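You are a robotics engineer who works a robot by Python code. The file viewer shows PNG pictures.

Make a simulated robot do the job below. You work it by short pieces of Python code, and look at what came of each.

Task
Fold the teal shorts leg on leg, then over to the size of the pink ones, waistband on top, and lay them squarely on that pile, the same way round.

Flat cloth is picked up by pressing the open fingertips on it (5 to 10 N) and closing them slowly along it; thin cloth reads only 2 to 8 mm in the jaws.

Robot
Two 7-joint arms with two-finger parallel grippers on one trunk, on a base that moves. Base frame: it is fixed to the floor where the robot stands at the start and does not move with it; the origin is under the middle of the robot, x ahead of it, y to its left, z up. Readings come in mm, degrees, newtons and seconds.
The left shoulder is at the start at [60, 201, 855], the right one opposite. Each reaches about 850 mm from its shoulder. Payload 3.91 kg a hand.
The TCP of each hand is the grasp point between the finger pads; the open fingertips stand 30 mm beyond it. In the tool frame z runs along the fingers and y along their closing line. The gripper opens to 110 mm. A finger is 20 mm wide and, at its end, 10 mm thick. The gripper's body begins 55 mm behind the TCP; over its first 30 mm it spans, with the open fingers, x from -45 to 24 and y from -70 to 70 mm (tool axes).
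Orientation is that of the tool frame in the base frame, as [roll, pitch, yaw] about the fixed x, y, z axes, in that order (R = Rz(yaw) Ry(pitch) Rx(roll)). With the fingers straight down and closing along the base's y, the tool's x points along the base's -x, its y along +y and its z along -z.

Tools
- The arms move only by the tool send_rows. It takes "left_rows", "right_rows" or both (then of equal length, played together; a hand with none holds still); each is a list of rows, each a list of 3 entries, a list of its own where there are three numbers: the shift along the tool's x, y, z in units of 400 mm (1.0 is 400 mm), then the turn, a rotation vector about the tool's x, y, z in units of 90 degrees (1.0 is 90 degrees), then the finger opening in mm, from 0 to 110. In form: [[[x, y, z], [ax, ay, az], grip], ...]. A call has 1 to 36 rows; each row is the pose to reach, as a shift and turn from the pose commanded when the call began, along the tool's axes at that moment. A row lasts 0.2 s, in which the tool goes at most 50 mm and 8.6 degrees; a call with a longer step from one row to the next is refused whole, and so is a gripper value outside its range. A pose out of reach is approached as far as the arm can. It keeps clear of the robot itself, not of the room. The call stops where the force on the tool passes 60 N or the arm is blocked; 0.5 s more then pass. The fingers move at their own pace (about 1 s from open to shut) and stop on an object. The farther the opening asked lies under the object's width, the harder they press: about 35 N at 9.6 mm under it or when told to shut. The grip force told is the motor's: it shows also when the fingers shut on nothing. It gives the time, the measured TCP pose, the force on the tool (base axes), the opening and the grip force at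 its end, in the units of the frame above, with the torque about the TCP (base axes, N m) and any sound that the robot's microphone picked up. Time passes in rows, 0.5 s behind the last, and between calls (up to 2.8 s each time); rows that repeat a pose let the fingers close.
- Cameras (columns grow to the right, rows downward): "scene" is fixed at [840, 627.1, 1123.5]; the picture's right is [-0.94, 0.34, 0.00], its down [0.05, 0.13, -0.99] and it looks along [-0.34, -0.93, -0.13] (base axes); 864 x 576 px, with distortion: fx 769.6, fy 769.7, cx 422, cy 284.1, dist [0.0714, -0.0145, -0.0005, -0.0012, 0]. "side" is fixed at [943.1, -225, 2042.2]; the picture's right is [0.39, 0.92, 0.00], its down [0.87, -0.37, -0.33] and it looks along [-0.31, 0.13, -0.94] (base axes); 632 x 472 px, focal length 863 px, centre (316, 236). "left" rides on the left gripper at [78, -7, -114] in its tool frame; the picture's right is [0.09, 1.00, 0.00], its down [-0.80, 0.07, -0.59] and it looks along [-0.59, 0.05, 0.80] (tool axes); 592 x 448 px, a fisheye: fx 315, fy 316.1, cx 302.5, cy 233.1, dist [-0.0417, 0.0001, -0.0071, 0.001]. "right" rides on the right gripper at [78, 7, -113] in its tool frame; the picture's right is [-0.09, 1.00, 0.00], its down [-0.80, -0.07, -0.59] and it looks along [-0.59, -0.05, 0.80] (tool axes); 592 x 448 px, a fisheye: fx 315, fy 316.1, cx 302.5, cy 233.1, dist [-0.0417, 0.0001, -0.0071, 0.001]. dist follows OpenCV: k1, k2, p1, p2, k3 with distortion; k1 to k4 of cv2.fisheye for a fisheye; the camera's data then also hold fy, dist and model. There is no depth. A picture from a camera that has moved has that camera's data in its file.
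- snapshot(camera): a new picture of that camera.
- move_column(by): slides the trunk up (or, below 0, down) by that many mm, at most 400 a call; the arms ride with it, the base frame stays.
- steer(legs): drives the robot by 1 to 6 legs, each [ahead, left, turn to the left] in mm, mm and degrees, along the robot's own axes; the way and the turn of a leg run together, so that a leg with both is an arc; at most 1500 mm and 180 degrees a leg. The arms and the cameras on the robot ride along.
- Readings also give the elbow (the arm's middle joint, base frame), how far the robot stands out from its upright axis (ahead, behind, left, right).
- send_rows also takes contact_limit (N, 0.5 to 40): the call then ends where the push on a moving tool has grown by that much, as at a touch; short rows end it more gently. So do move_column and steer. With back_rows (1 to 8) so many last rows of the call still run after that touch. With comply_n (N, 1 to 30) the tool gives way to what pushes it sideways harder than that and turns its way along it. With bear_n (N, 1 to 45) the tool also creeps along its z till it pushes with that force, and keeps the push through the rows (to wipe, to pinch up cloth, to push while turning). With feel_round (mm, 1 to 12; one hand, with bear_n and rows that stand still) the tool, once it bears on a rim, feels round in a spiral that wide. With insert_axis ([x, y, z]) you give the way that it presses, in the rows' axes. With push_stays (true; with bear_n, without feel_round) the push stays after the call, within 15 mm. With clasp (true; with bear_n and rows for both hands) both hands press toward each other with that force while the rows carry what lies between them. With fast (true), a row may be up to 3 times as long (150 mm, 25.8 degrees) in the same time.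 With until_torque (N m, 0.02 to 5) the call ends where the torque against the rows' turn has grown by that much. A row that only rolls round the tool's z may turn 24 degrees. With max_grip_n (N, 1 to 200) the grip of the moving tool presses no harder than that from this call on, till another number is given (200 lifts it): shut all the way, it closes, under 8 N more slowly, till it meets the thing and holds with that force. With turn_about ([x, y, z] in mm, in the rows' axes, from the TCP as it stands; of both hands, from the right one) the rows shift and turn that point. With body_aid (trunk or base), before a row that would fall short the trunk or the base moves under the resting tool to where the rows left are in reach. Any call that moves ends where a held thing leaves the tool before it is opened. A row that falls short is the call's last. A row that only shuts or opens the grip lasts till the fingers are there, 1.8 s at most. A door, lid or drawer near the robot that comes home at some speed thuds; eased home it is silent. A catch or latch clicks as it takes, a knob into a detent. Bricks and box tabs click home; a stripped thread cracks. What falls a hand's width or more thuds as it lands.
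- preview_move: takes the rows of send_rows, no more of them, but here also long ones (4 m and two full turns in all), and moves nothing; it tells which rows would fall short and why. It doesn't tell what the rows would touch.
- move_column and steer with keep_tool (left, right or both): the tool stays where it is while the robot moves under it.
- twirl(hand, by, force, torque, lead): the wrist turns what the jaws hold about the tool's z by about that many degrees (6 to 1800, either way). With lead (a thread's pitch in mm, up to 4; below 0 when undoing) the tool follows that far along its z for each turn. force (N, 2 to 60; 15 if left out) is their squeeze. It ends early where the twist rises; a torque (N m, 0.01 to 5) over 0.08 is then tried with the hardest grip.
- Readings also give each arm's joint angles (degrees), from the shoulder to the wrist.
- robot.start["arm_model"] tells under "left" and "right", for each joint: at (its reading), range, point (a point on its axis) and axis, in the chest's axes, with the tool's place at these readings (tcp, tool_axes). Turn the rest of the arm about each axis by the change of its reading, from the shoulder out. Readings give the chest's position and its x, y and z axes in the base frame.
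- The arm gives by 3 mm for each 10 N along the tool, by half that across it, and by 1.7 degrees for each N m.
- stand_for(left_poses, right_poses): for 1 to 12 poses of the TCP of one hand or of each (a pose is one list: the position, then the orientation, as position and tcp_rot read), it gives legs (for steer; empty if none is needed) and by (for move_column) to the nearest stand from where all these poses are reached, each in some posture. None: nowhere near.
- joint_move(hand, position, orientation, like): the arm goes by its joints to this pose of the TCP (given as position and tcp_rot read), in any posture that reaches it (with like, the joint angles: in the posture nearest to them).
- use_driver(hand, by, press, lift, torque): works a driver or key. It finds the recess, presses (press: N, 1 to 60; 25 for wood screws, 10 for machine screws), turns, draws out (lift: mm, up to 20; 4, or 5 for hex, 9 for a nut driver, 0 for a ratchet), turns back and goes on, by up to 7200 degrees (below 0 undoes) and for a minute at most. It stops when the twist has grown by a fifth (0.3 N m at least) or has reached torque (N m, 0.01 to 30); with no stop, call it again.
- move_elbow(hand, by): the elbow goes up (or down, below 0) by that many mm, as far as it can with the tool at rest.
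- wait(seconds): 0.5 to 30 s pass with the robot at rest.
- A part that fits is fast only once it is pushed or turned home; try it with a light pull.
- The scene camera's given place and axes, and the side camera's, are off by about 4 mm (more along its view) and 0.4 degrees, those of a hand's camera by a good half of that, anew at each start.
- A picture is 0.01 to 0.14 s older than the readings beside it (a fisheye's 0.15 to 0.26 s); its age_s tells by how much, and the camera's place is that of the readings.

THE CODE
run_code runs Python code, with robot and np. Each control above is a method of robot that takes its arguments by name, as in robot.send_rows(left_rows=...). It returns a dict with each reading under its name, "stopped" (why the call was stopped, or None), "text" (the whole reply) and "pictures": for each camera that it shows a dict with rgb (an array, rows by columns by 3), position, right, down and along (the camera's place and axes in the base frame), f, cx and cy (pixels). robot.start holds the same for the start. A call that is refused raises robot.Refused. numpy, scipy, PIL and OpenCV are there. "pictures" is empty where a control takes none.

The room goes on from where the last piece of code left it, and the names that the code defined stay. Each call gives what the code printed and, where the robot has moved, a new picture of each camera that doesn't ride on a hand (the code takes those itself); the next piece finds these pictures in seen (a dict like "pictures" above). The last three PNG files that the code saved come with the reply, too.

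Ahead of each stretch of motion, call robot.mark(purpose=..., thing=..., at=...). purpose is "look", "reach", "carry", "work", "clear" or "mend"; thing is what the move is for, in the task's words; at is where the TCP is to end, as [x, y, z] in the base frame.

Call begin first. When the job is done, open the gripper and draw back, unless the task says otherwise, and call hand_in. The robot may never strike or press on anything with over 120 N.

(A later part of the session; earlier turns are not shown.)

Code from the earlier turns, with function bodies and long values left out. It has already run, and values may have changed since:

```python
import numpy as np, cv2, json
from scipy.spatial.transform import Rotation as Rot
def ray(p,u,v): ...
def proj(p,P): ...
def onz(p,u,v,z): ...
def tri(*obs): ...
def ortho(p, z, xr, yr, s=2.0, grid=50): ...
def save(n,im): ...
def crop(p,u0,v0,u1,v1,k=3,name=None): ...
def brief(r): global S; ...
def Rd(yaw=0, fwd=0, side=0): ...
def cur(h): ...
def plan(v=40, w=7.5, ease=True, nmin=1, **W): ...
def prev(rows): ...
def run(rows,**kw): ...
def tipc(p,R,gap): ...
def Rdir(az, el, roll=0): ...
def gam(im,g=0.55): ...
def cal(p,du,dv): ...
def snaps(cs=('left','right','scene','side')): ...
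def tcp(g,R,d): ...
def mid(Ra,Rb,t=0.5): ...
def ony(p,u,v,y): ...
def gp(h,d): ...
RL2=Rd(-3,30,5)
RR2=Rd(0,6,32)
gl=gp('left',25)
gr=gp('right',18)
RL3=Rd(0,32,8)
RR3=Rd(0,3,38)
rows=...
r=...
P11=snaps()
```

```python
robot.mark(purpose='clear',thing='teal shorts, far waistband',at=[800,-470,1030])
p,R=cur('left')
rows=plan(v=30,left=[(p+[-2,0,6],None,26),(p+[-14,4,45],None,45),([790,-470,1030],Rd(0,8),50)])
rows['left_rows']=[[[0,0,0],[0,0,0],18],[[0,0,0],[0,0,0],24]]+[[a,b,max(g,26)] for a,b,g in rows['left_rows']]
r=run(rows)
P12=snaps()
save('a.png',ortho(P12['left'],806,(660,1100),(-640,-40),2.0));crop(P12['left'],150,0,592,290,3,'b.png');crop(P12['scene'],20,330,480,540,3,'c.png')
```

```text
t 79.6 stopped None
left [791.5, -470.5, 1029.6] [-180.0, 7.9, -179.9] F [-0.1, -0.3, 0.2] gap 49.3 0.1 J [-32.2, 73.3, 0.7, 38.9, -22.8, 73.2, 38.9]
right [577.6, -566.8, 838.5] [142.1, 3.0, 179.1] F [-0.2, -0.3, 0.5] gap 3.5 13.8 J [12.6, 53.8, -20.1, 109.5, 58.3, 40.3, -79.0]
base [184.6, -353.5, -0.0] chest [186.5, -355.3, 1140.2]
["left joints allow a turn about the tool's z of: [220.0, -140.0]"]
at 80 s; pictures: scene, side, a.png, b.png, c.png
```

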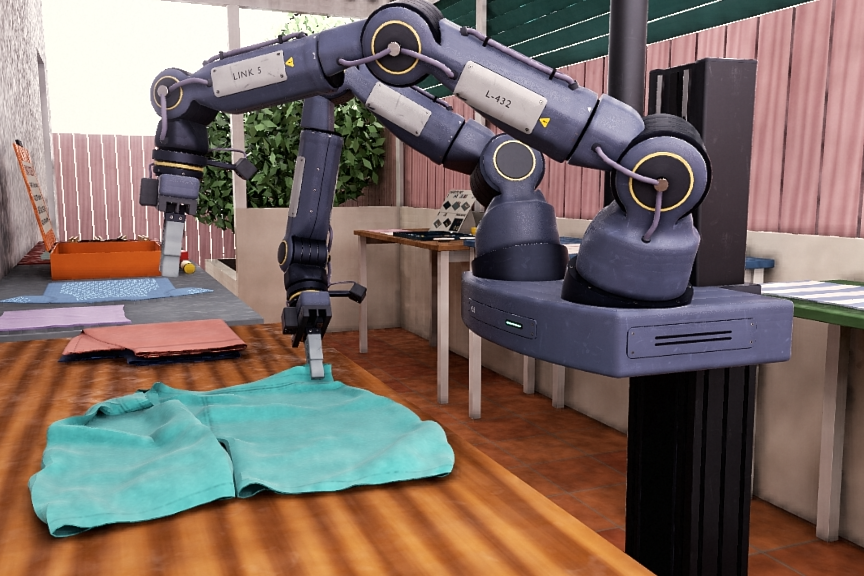

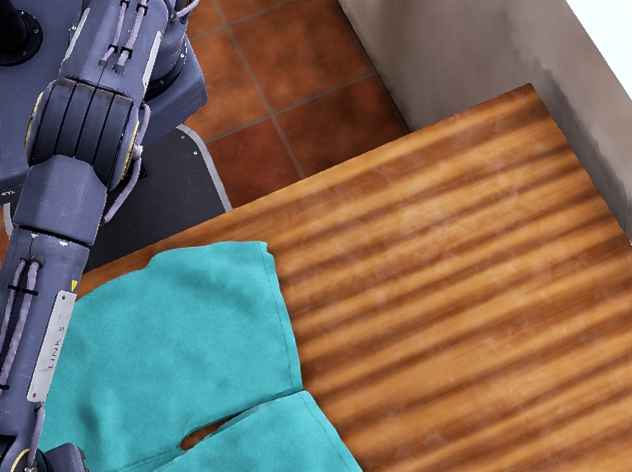

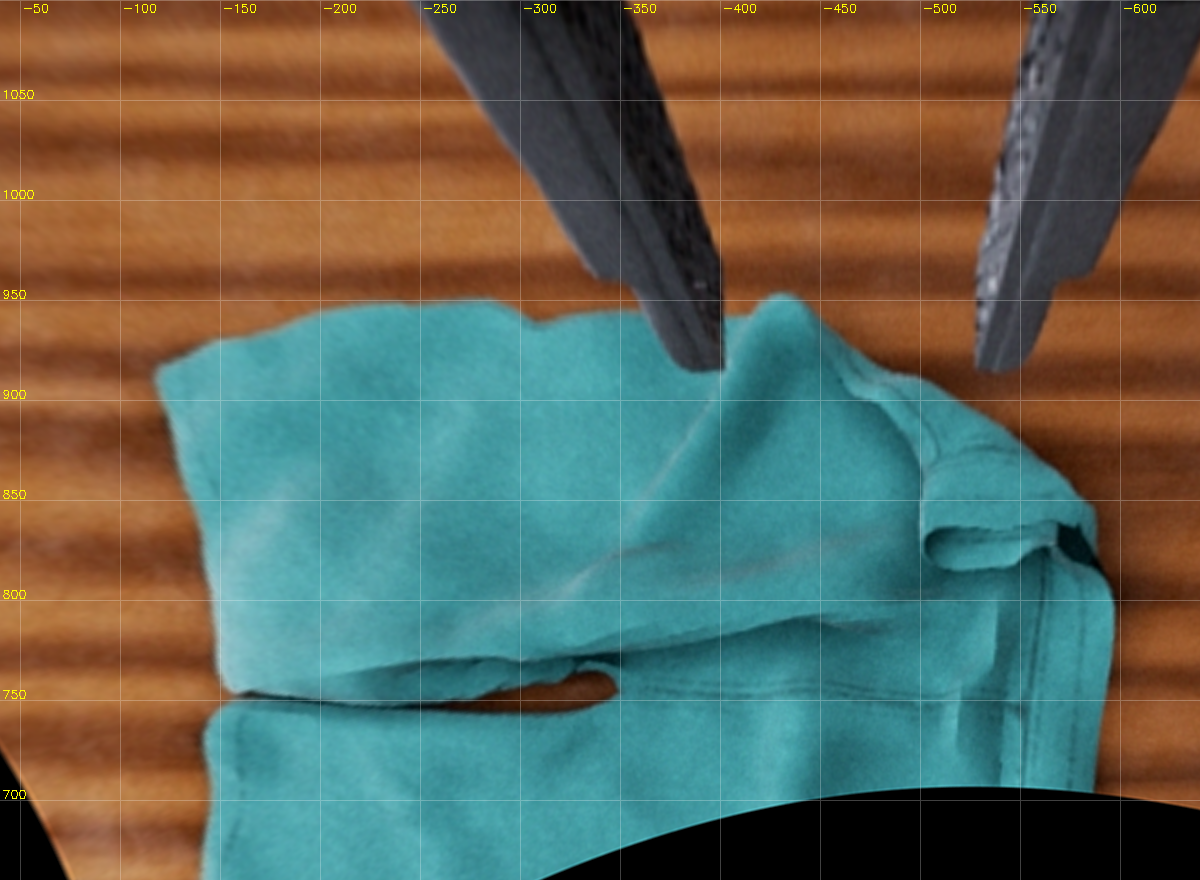

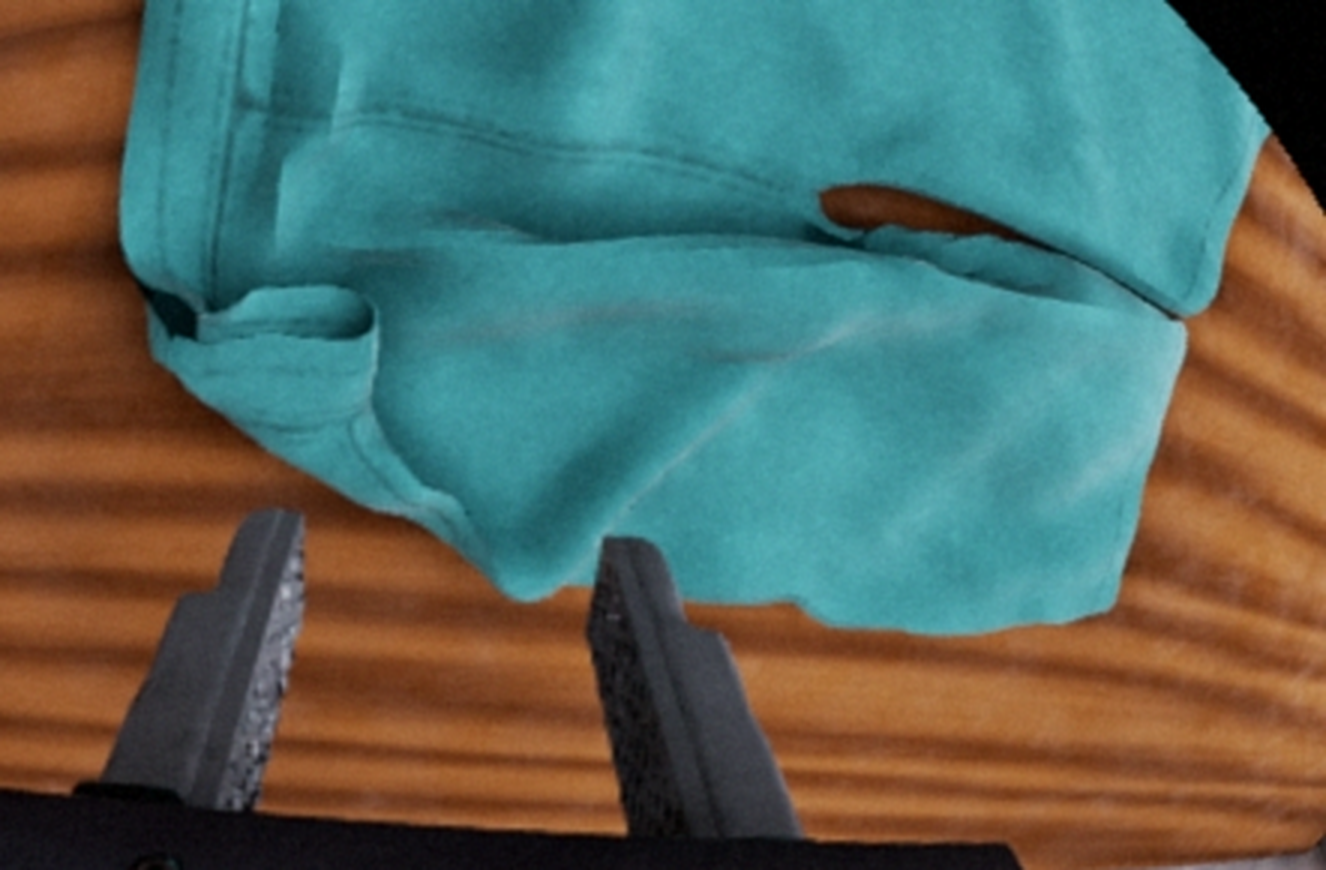

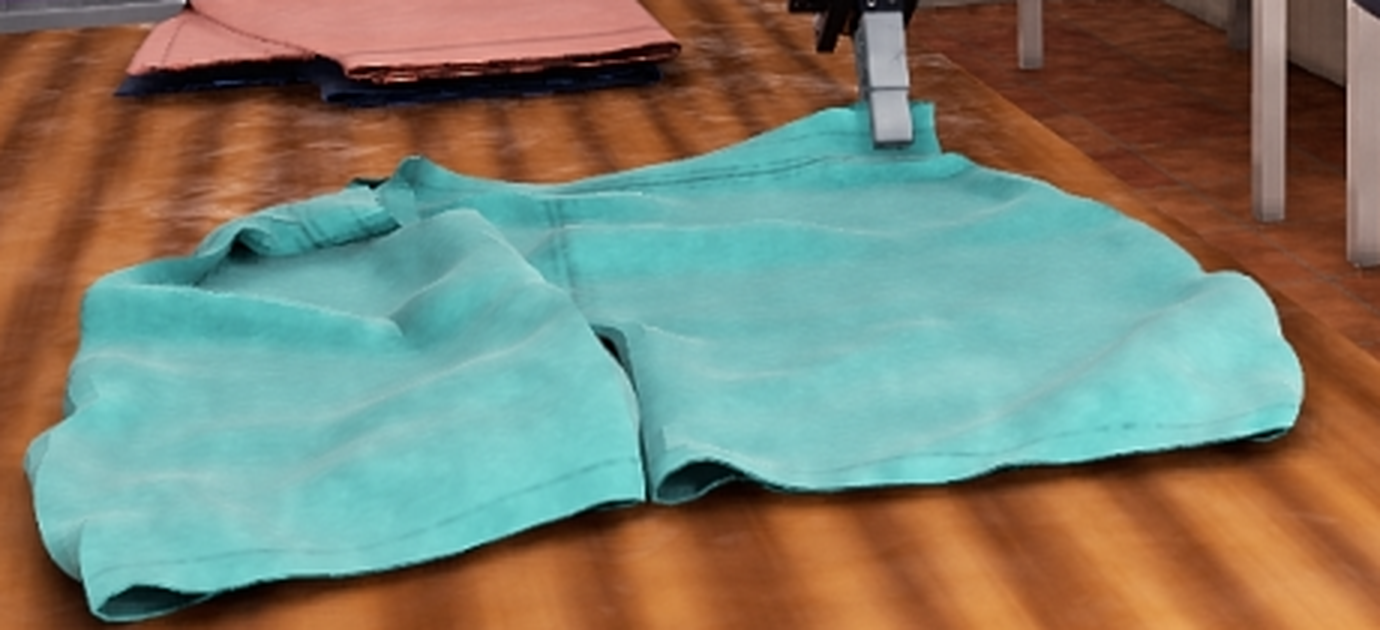

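```python
a=ortho(P12['side'],806,(430,1100),(-640,-40),1.8);b=ortho(P12['left'],806,(430,1100),(-640,-40),1.8)
k=int((1100-712)*1.8);a[:k]=b[:k];save('a.png',a)
sc=P12['scene'];lf=P12['left']
def L3(u,v): return (lf,150+u/3,v/3)
def S3(u,v): return (sc,20+u/3,330+v/3)
print('far hem corner',tri(L3(1113,608),S3(98,612)))
print('far hem inner',tri(L3(1185,320),S3(645,497)))
print('flap corner',tri(L3(375,340),S3(388,208)))
print('hip bump',tri(L3(528,600),S3(84,292)))
print('crotch',tri(L3(820,200),S3(590,325)),tri(L3(820,200),(P12['side'],181,444)))
print('near hem corner',tri((P12['side'],266,243),S3(1295,425)))
print('near hem inner',tri((P12['side'],301,388),L3(1205,312),S3(655,497)))
crop(P12['scene'],60,370,200,440,10,'b.png');crop(lf,170,60,330,210,8,'c.png')
```

```text
far hem corner (array([ 914.9, -116.5,  807.7]), [1.0, 1.0])
far hem inner (array([ 752.3, -153.1,  804.2]), [0.1, 0.1])
flap corner (array([ 828. , -499.1,  821.7]), [1.8, 1.8])
hip bump (array([ 946.4, -430. ,  815.5]), [0.6, 0.6])
crotch (array([ 754.3, -346.3,  804. ]), [3.2, 3.2]) (array([ 756. , -344.5,  802. ]), [2.2, 2.2])
near hem corner (array([ 525.8, -121. ,  809.9]), [1.8, 1.8])
near hem inner (array([ 747. , -152.9,  807.3]), [5.6, 6.8, 3.8])
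at 80 s; pictures: a.png, b.png, c.png
```

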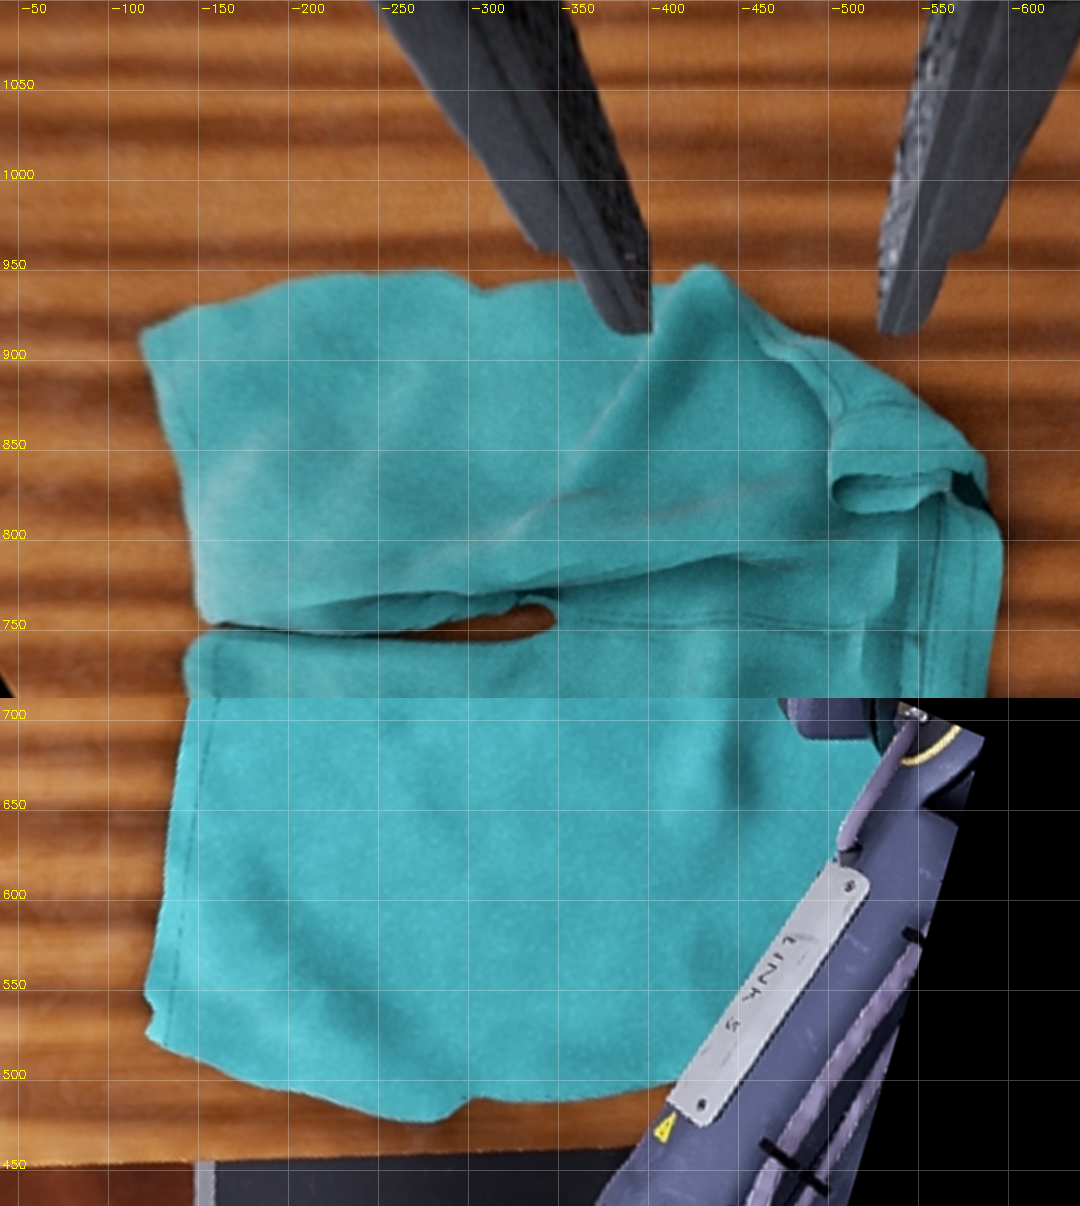

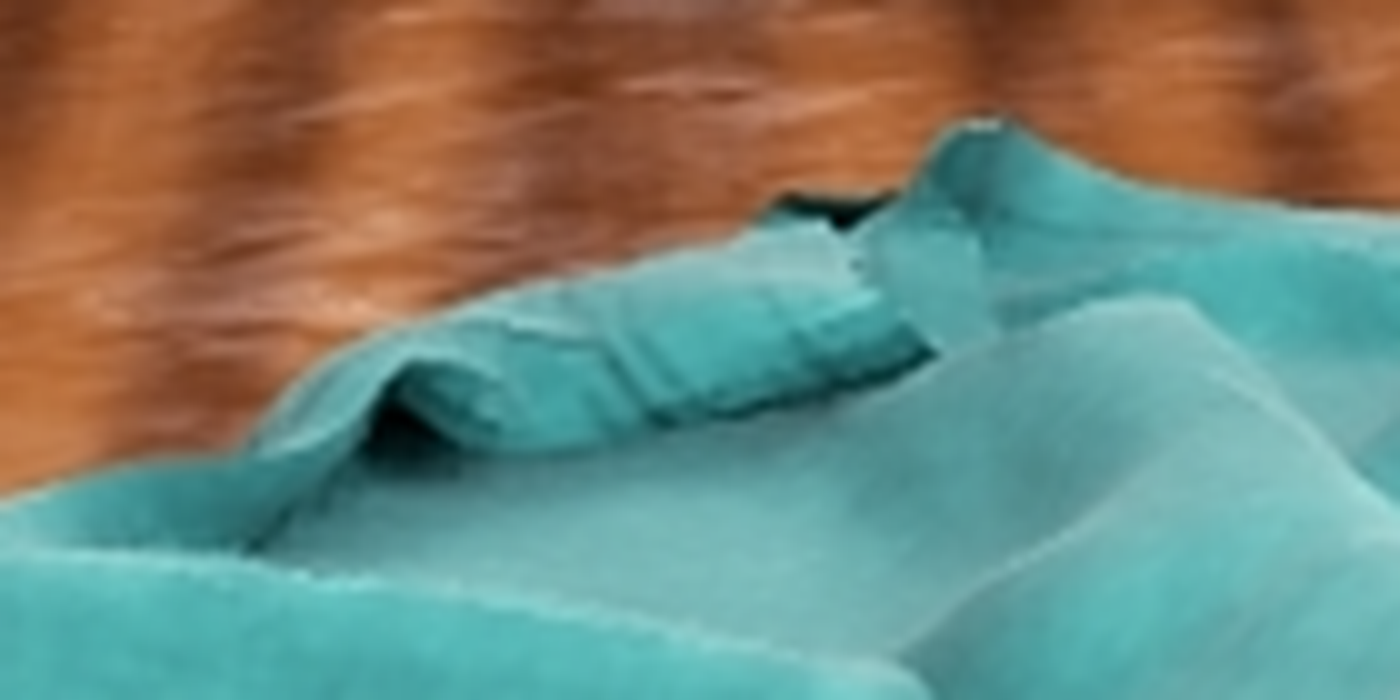

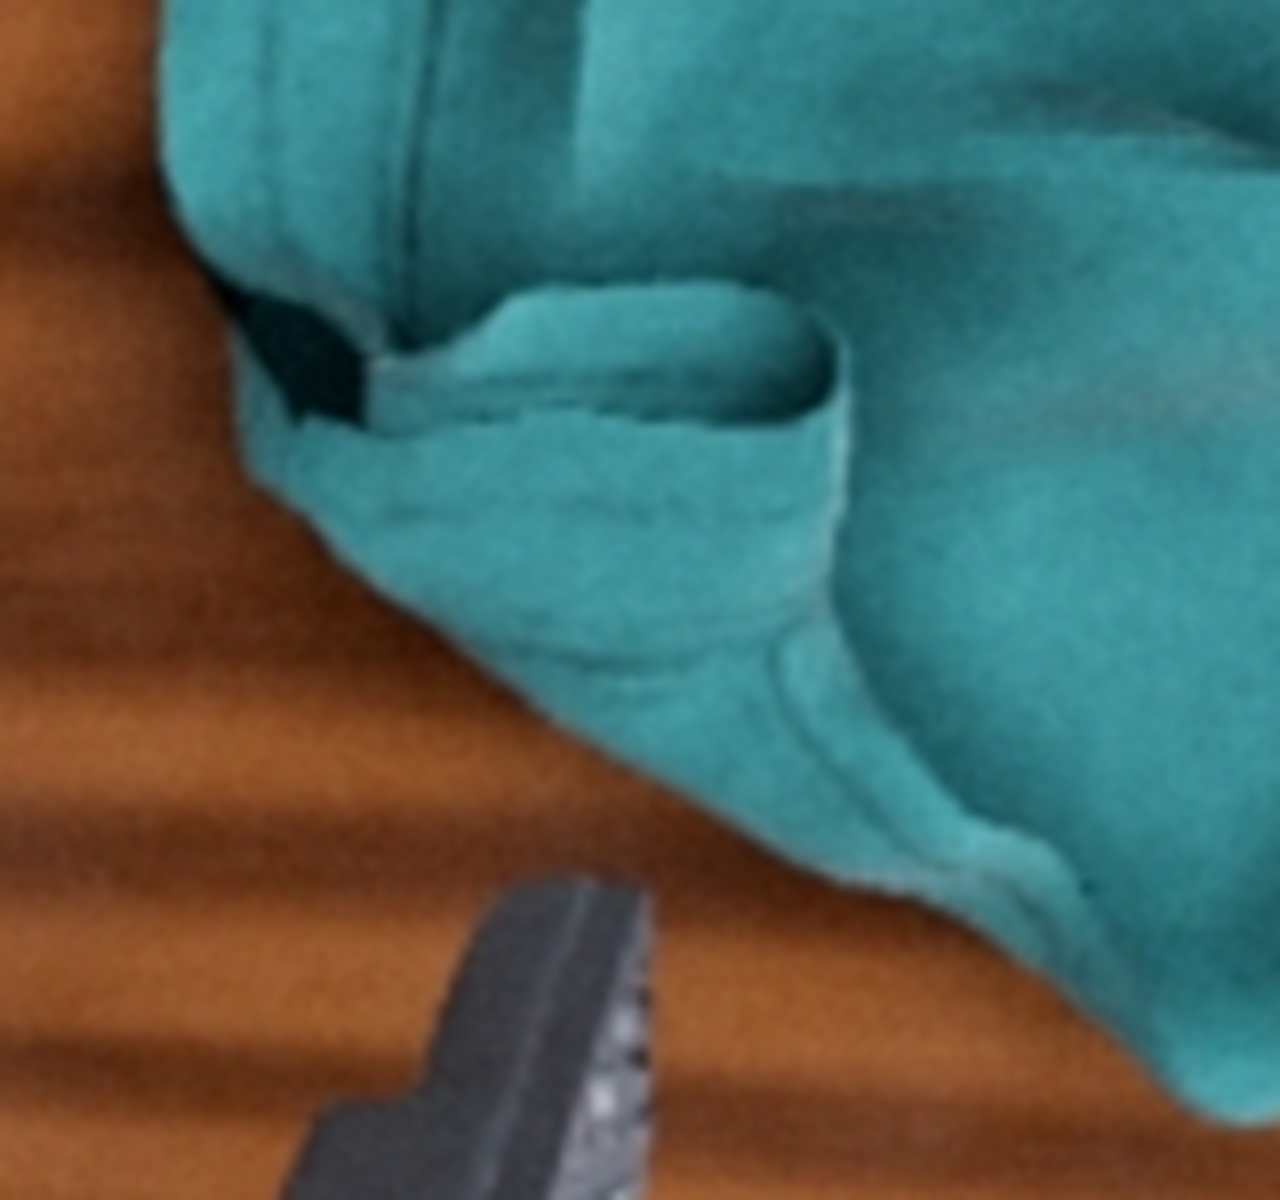

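```python
robot.mark(purpose='reach',thing='teal shorts, turned-in waistband corner',at=[833,-513,839])
r=robot.steer(legs=[[120,-50,0]],keep_tool='both'); brief(r)
RA=Rd(0,15)
rows=plan(v=28,left=[(tcp([843,-513,870],RA,30),RA,44),(tcp([844,-513,832],RA,30),RA,44)])
r=prev(rows)
if 'every row' in r['text']: r=run(rows)
P13=snaps(('left','scene'))
crop(P13['left'],150,60,450,300,4,'a.png');crop(P13['scene'],60,350,220,440,8,'b.png')
```

```text
t 82.2 stopped None
left [790.7, -470.1, 1029.3] [179.9, 8.0, -179.8] F [-0.1, -0.1, -0.3] gap 49.3 0.0 J [-35.2, 55.5, -1.1, 74.2, -24.1, 57.5, 47.6]
right [576.9, -566.6, 838.8] [142.0, 2.6, 179.1] F [-0.5, -0.3, 0.2] gap 3.5 13.8 J [21.1, 51.2, -10.8, 127.5, 72.9, 26.7, -101.4]
base [276.2, -394.1, 0.1] chest [274.9, -393.1, 1139.2]
9 rows: every row is in reach
t 84.4 stopped None
left [836.8, -513.1, 861.2] [-179.8, 14.7, -180.0] F [0.0, 0.1, 0.1] gap 43.2 0.0 J [-34.9, 80.0, -6.8, 61.8, -28.3, 40.0, 53.3]
right [577.1, -566.7, 838.7] [142.0, 2.6, 179.1] F [-0.4, -0.3, 0.2] gap 3.5 13.0 J [21.1, 51.2, -10.9, 127.5, 72.8, 26.7, -101.3]
base [276.1, -394.0, 0.1] chest [275.0, -393.1, 1139.2]
["left joints allow a turn about the tool's z of: [240.0, -160.0]"]
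at 84 s; pictures: scene, side, a.png, b.png
```

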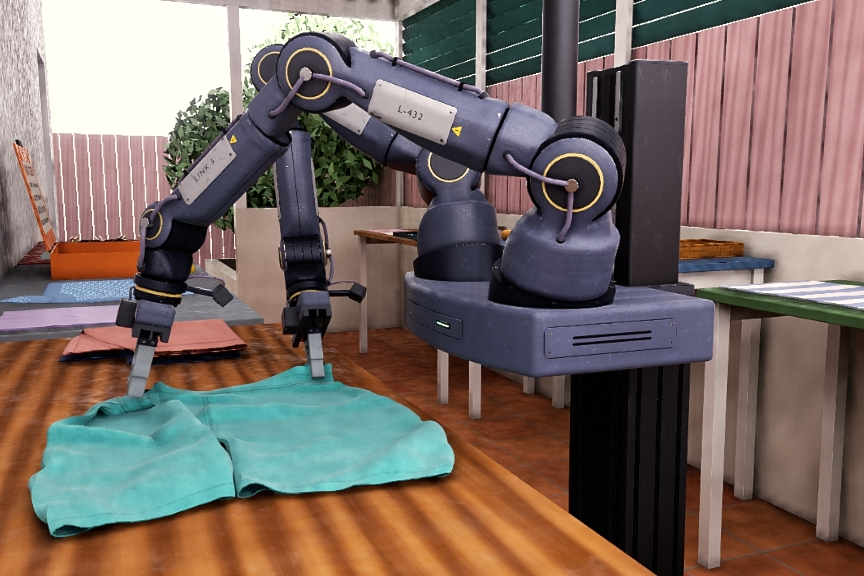

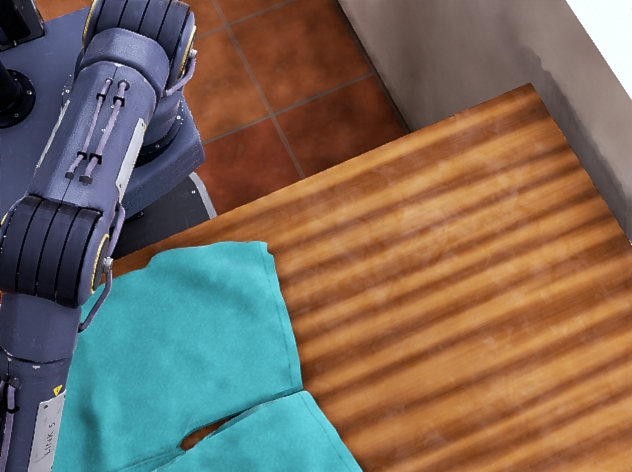

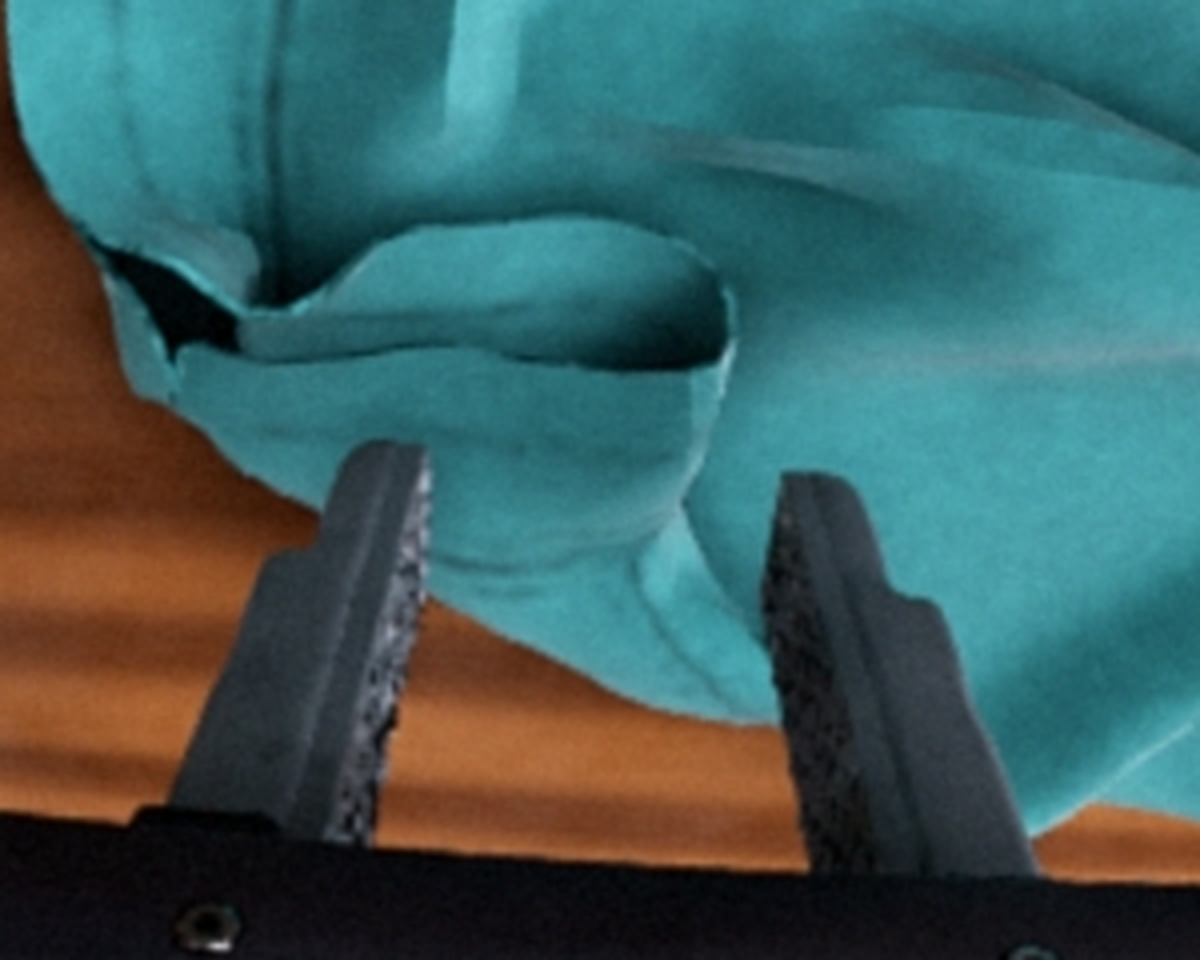

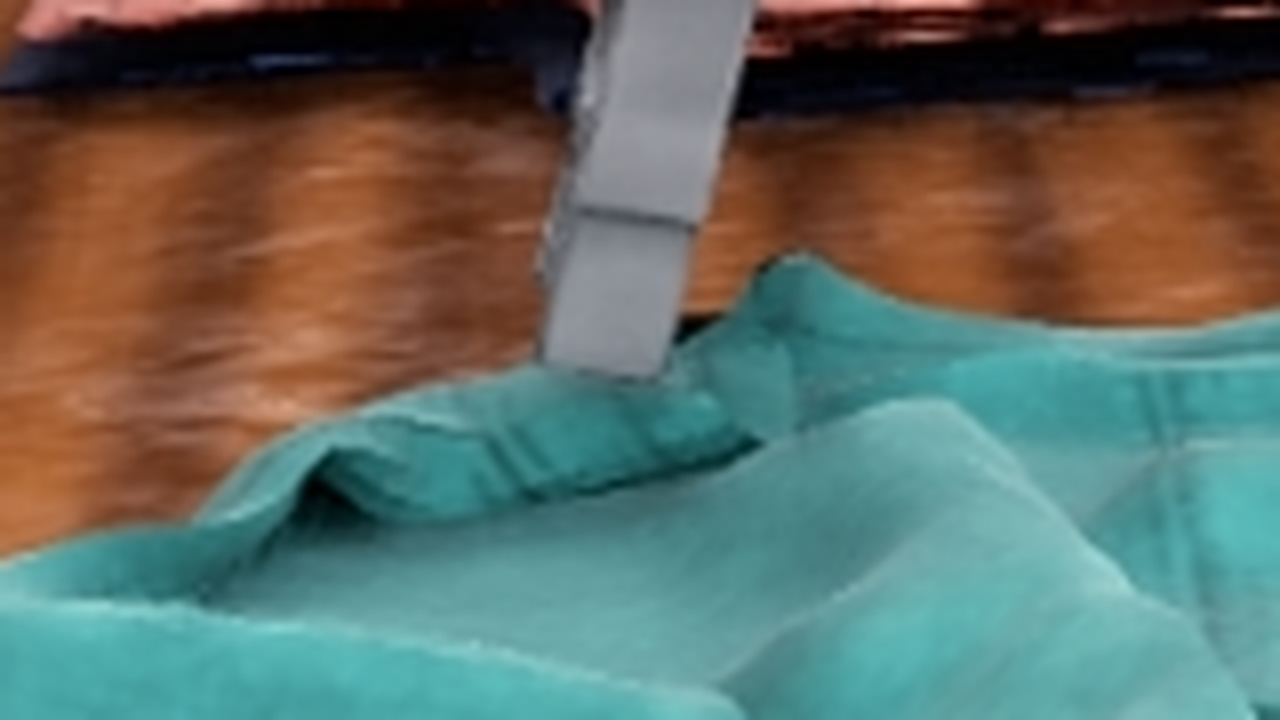

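```python
robot.mark(purpose='work',thing='teal shorts, turned-in waistband corner',at=[838,-512,841])
r=run(plan(v=8,left=[(tcp([846,-512,812.5],RA,30),RA,44)]),contact_limit=4)
def still(g): return [[0,0,0],[0,0,0],g]
def closing(g0,step=5): return [still(float(g)) for g in np.arange(g0-step,11,-step)]+[still(0.),still(0.)]
r=run({'left_rows':closing(44,6)})
P13=snaps(('left','scene'))
crop(P13['left'],150,60,450,300,4,'a.png');crop(P13['scene'],60,350,220,440,8,'b.png')
```

```text
t 85.7 stopped None
left [837.7, -512.1, 840.9] [179.8, 15.3, 179.9] F [0.0, -0.1, 0.2] gap 43.2 0.0 J [-34.8, 82.5, -7.8, 60.9, -28.8, 38.2, 54.2]
right [577.1, -566.7, 838.7] [142.0, 2.6, 179.1] F [-0.2, -0.1, 0.1] gap 3.5 13.8 J [21.1, 51.2, -10.9, 127.5, 72.8, 26.7, -101.3]
base [276.1, -394.0, 0.1] chest [275.1, -393.2, 1139.2]
["left joints allow a turn about the tool's z of: [240.0, -160.0]"]
t 102.5 stopped None
left [837.9, -511.9, 841.7] [179.6, 15.1, 179.8] F [-0.2, -0.2, 0.7] gap 3.5 8.3 J [-34.8, 82.5, -7.7, 60.6, -28.7, 38.7, 53.9]
right [577.0, -566.7, 838.7] [142.0, 2.6, 179.1] F [-0.4, 0.0, 0.0] gap 3.5 13.0 J [21.1, 51.2, -10.9, 127.5, 72.8, 26.7, -101.3]
base [276.1, -394.0, 0.1] chest [275.0, -393.2, 1139.2]
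["left joints allow a turn about the tool's z of: [240.0, -160.0]"]
at 103 s; pictures: scene, side, a.png, b.png
```

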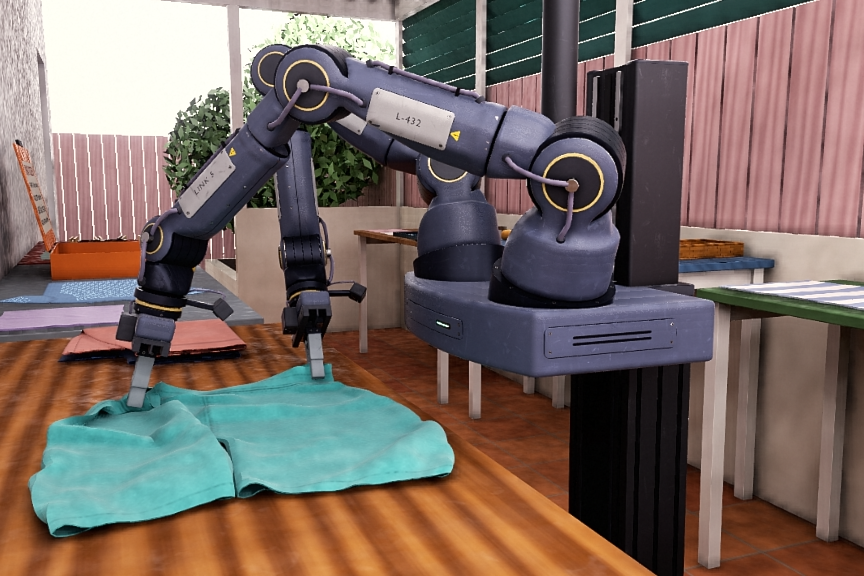

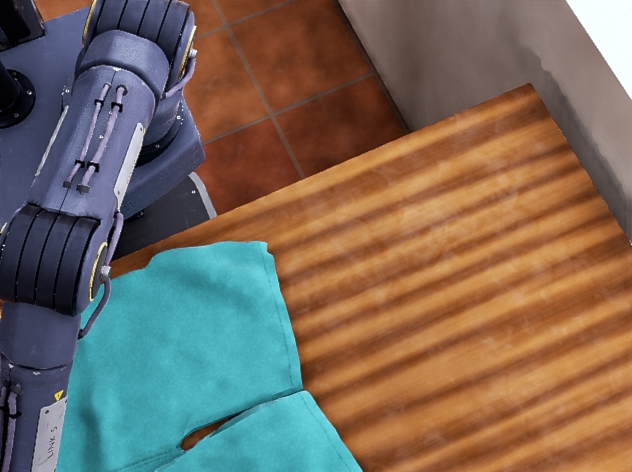

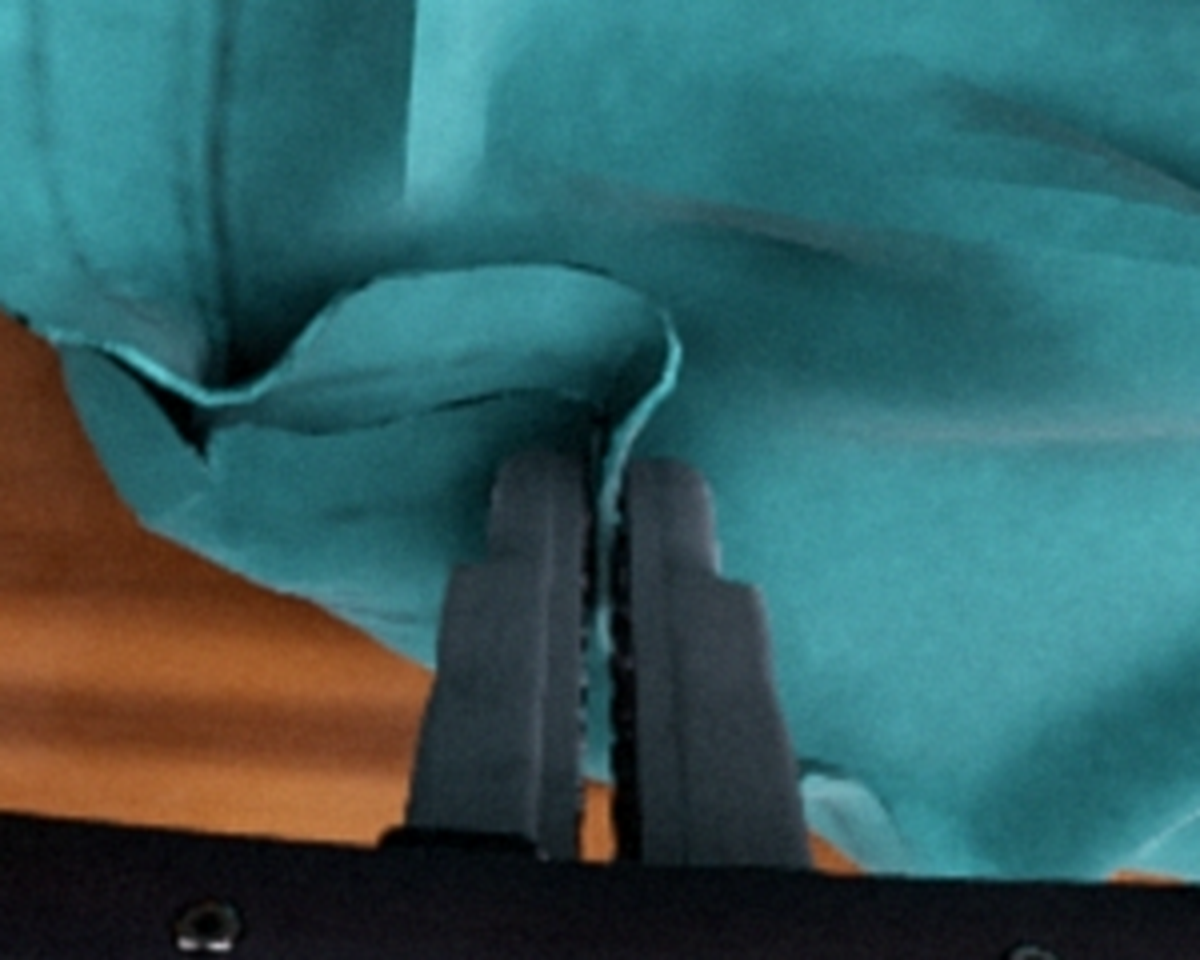

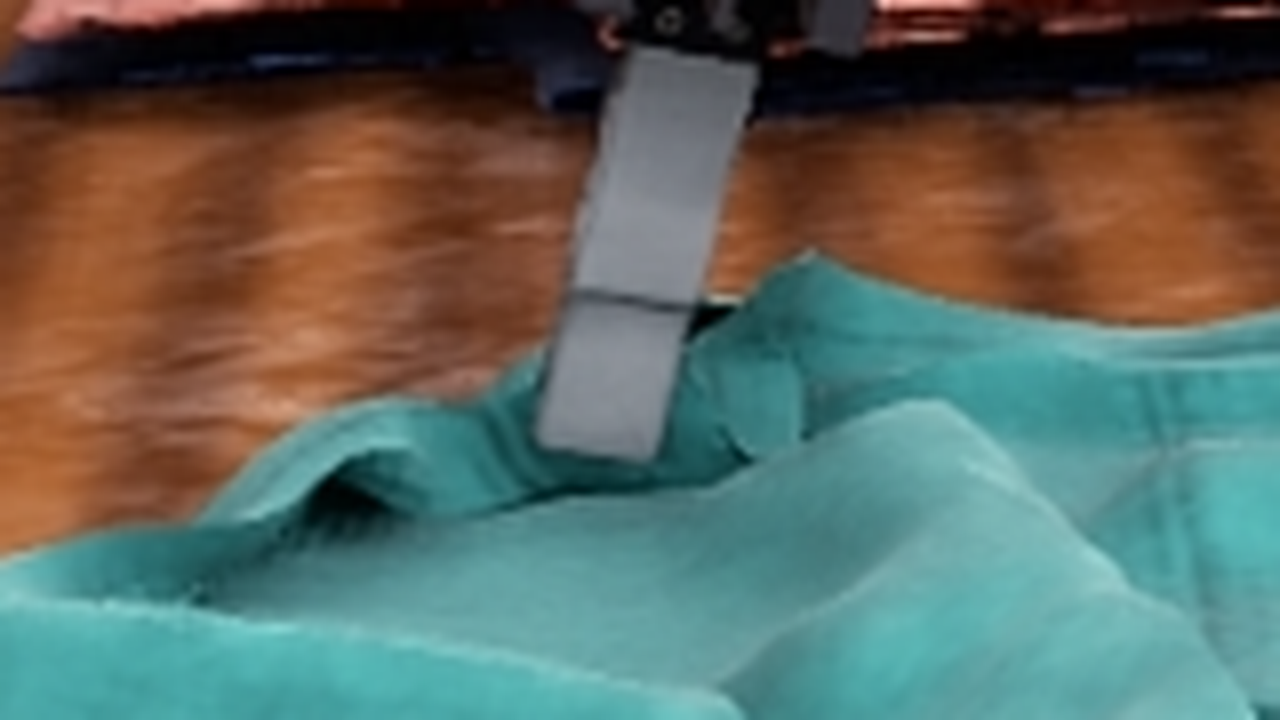

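```python
robot.mark(purpose='work',thing='teal shorts, unfold the far waistband corner',at=[924,-578,843])
Ra,Rb_,Rc=Rd(15,20),Rd(45,30),Rd(68,37)
rows=plan(v=14,w=6,left=[(tcp([856,-528,872],Ra,27),Ra,0),(tcp([905,-568,872],Rb_,27),Rb_,0),(tcp([936,-580,826],Rc,27),Rc,0)])
r=prev(rows)
if 'every row' in r['text']: r=run(rows)
P14=snaps(('left','scene'))
crop(P14['left'],0,0,592,448,2,'a.png');crop(P14['scene'],10,330,470,540,3,'b.png')
```

```text
16 rows: every row is in reach
t 106.3 stopped None
left [914.0, -580.9, 846.3] [-145.6, 12.5, -107.8] F [-14.3, 1.1, 0.7] gap 3.2 35.0 J [-46.1, 99.2, -33.6, 38.5, -12.9, 32.6, 126.9]
right [582.1, -568.0, 838.8] [142.0, 3.2, 178.7] F [13.1, -1.2, -0.4] gap 3.5 14.2 J [21.3, 51.1, -10.6, 127.1, 73.4, 26.7, -101.6]
base [276.1, -394.0, 0.1] chest [275.0, -393.3, 1139.2]
["left joints allow a turn about the tool's z of: [310.0, -50.0]"]
at 106 s; pictures: scene, side, a.png, b.png
```

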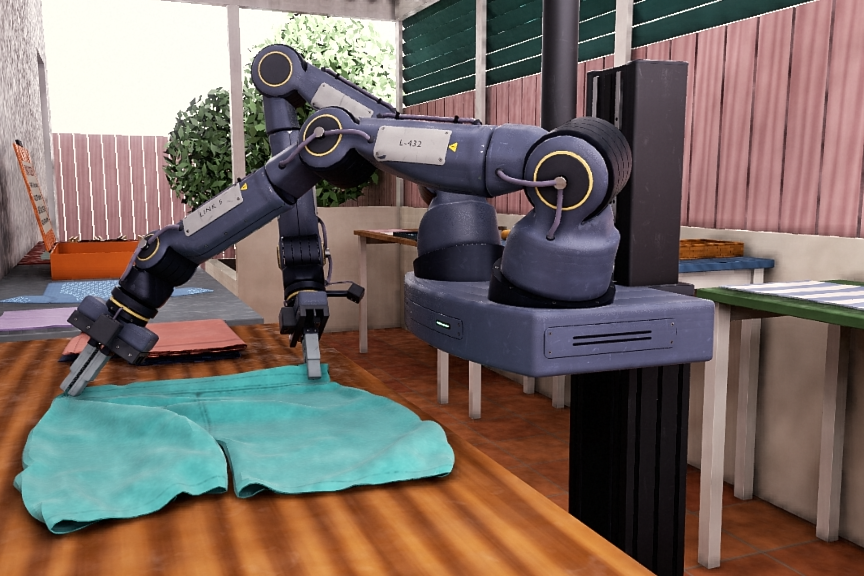

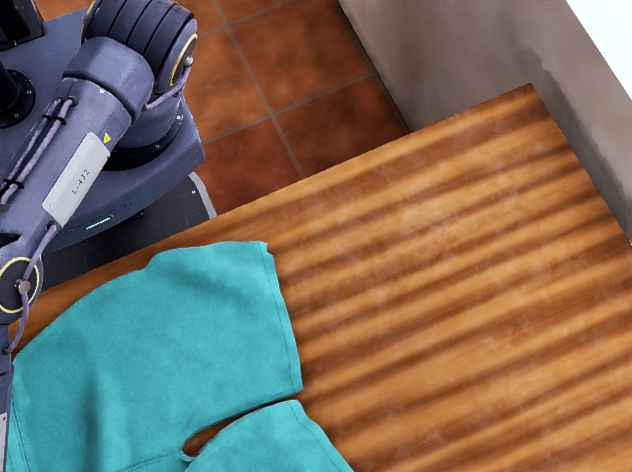

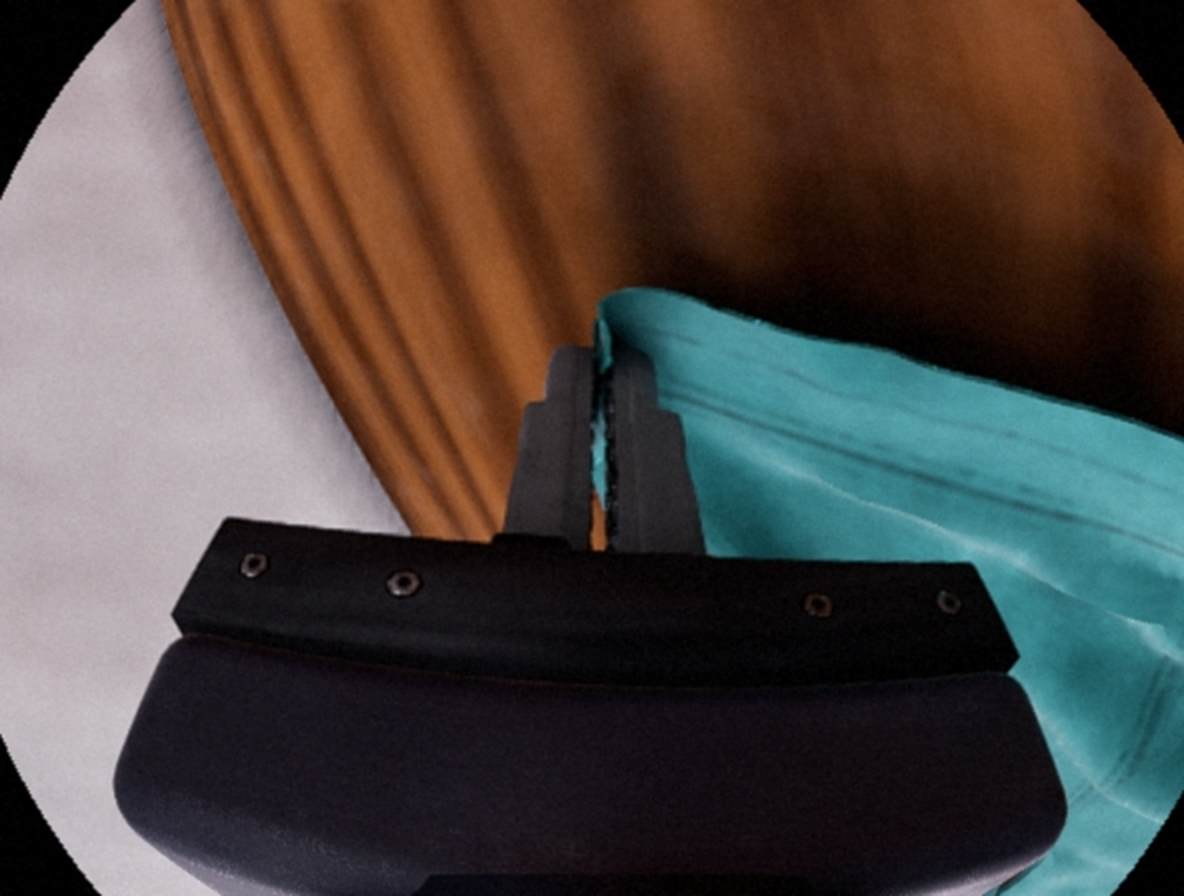

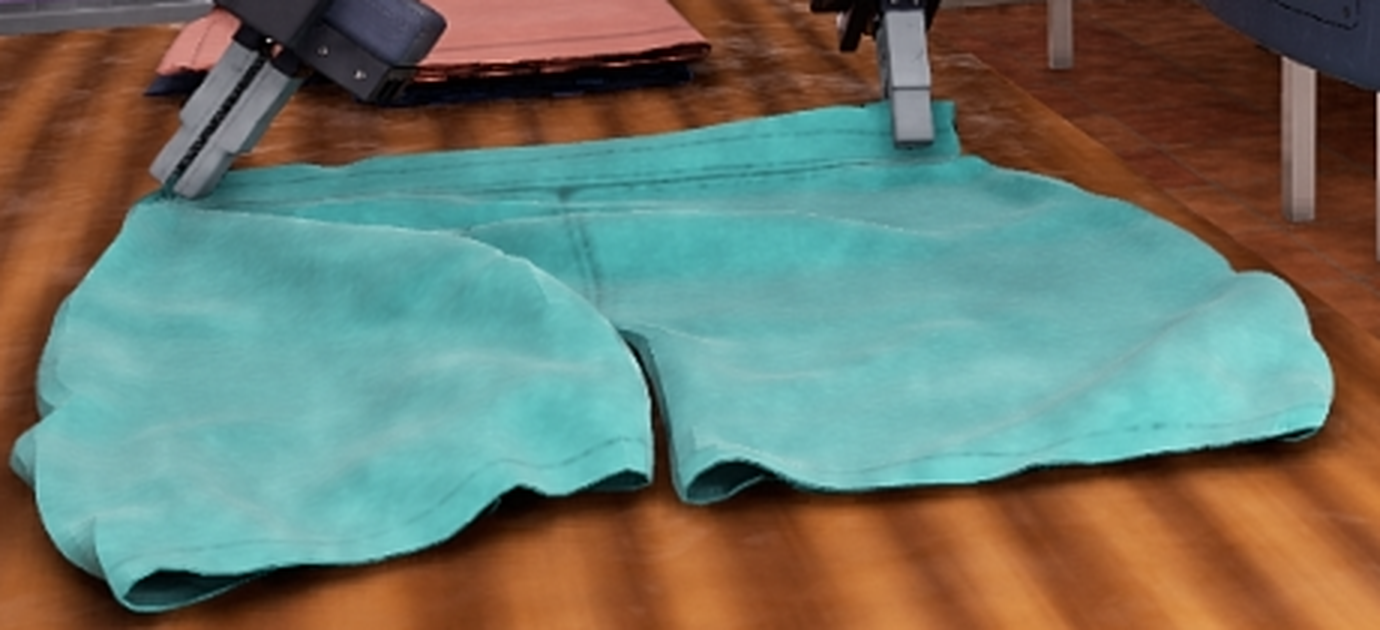

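```python
robot.mark(purpose='clear',thing='teal shorts, far waistband corner',at=[880,-330,1010])
p,R=cur('left')
rows=plan(v=30,w=7,left=[(p+[-14,0,-3],None,0),(p+[-14,0,-2],None,22),(p+[-18,3,12],None,26),(p+[-30,30,70],Rd(55,30),40),([850,-290,1020],Rd(20,10),60)])
L=rows['left_rows']
def rel(h,P,Rn=None,g=0):
    p,R=cur(h);return [(((np.array(P)-p)@R)/400).tolist(),[0,0,0] if Rn is None else (np.degrees(Rot.from_matrix(R.T@Rn).as_rotvec())/90).tolist(),float(g)]
pre=[rel('left',p+[-8,0,-2]),rel('left',p+[-15,0,-4]),rel('left',p+[-15,0,-3.5],g=20),rel('left',p+[-15,0,-3],g=22),rel('left',p+[-15,0,-2],g=24),rel('left',p+[-16,1,4],g=26)]
rows={'left_rows':pre+[[a,b,max(g,26)] for a,b,g in L[2:]]}
r=prev(rows)
if 'every row' in r['text']: r=run(rows)
P15=snaps()
save('a.png',ortho(P15['left'],806,(660,1100),(-640,-40),2.0));crop(P15['left'],50,0,592,290,2,'b.png');crop(P15['scene'],10,330,470,540,3,'c.png')
```

```text
19 rows: every row is in reach
t 111.0 stopped None
left [853.6, -288.9, 1021.1] [-176.4, 10.1, -160.1] F [0.1, -0.5, -0.1] gap 59.2 0.0 J [-18.4, 46.7, -7.0, 80.3, -22.4, 49.3, 45.7]
right [577.0, -566.4, 838.7] [142.0, 2.6, 179.1] F [-0.3, 0.2, 0.3] gap 3.5 13.8 J [21.1, 51.1, -10.9, 127.5, 72.8, 26.8, -101.2]
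base [276.1, -394.0, 0.1] chest [275.0, -392.8, 1138.8]
["left joints allow a turn about the tool's z of: [240.0, -170.0]"]
at 111 s; pictures: scene, side, a.png, b.png, c.png
```

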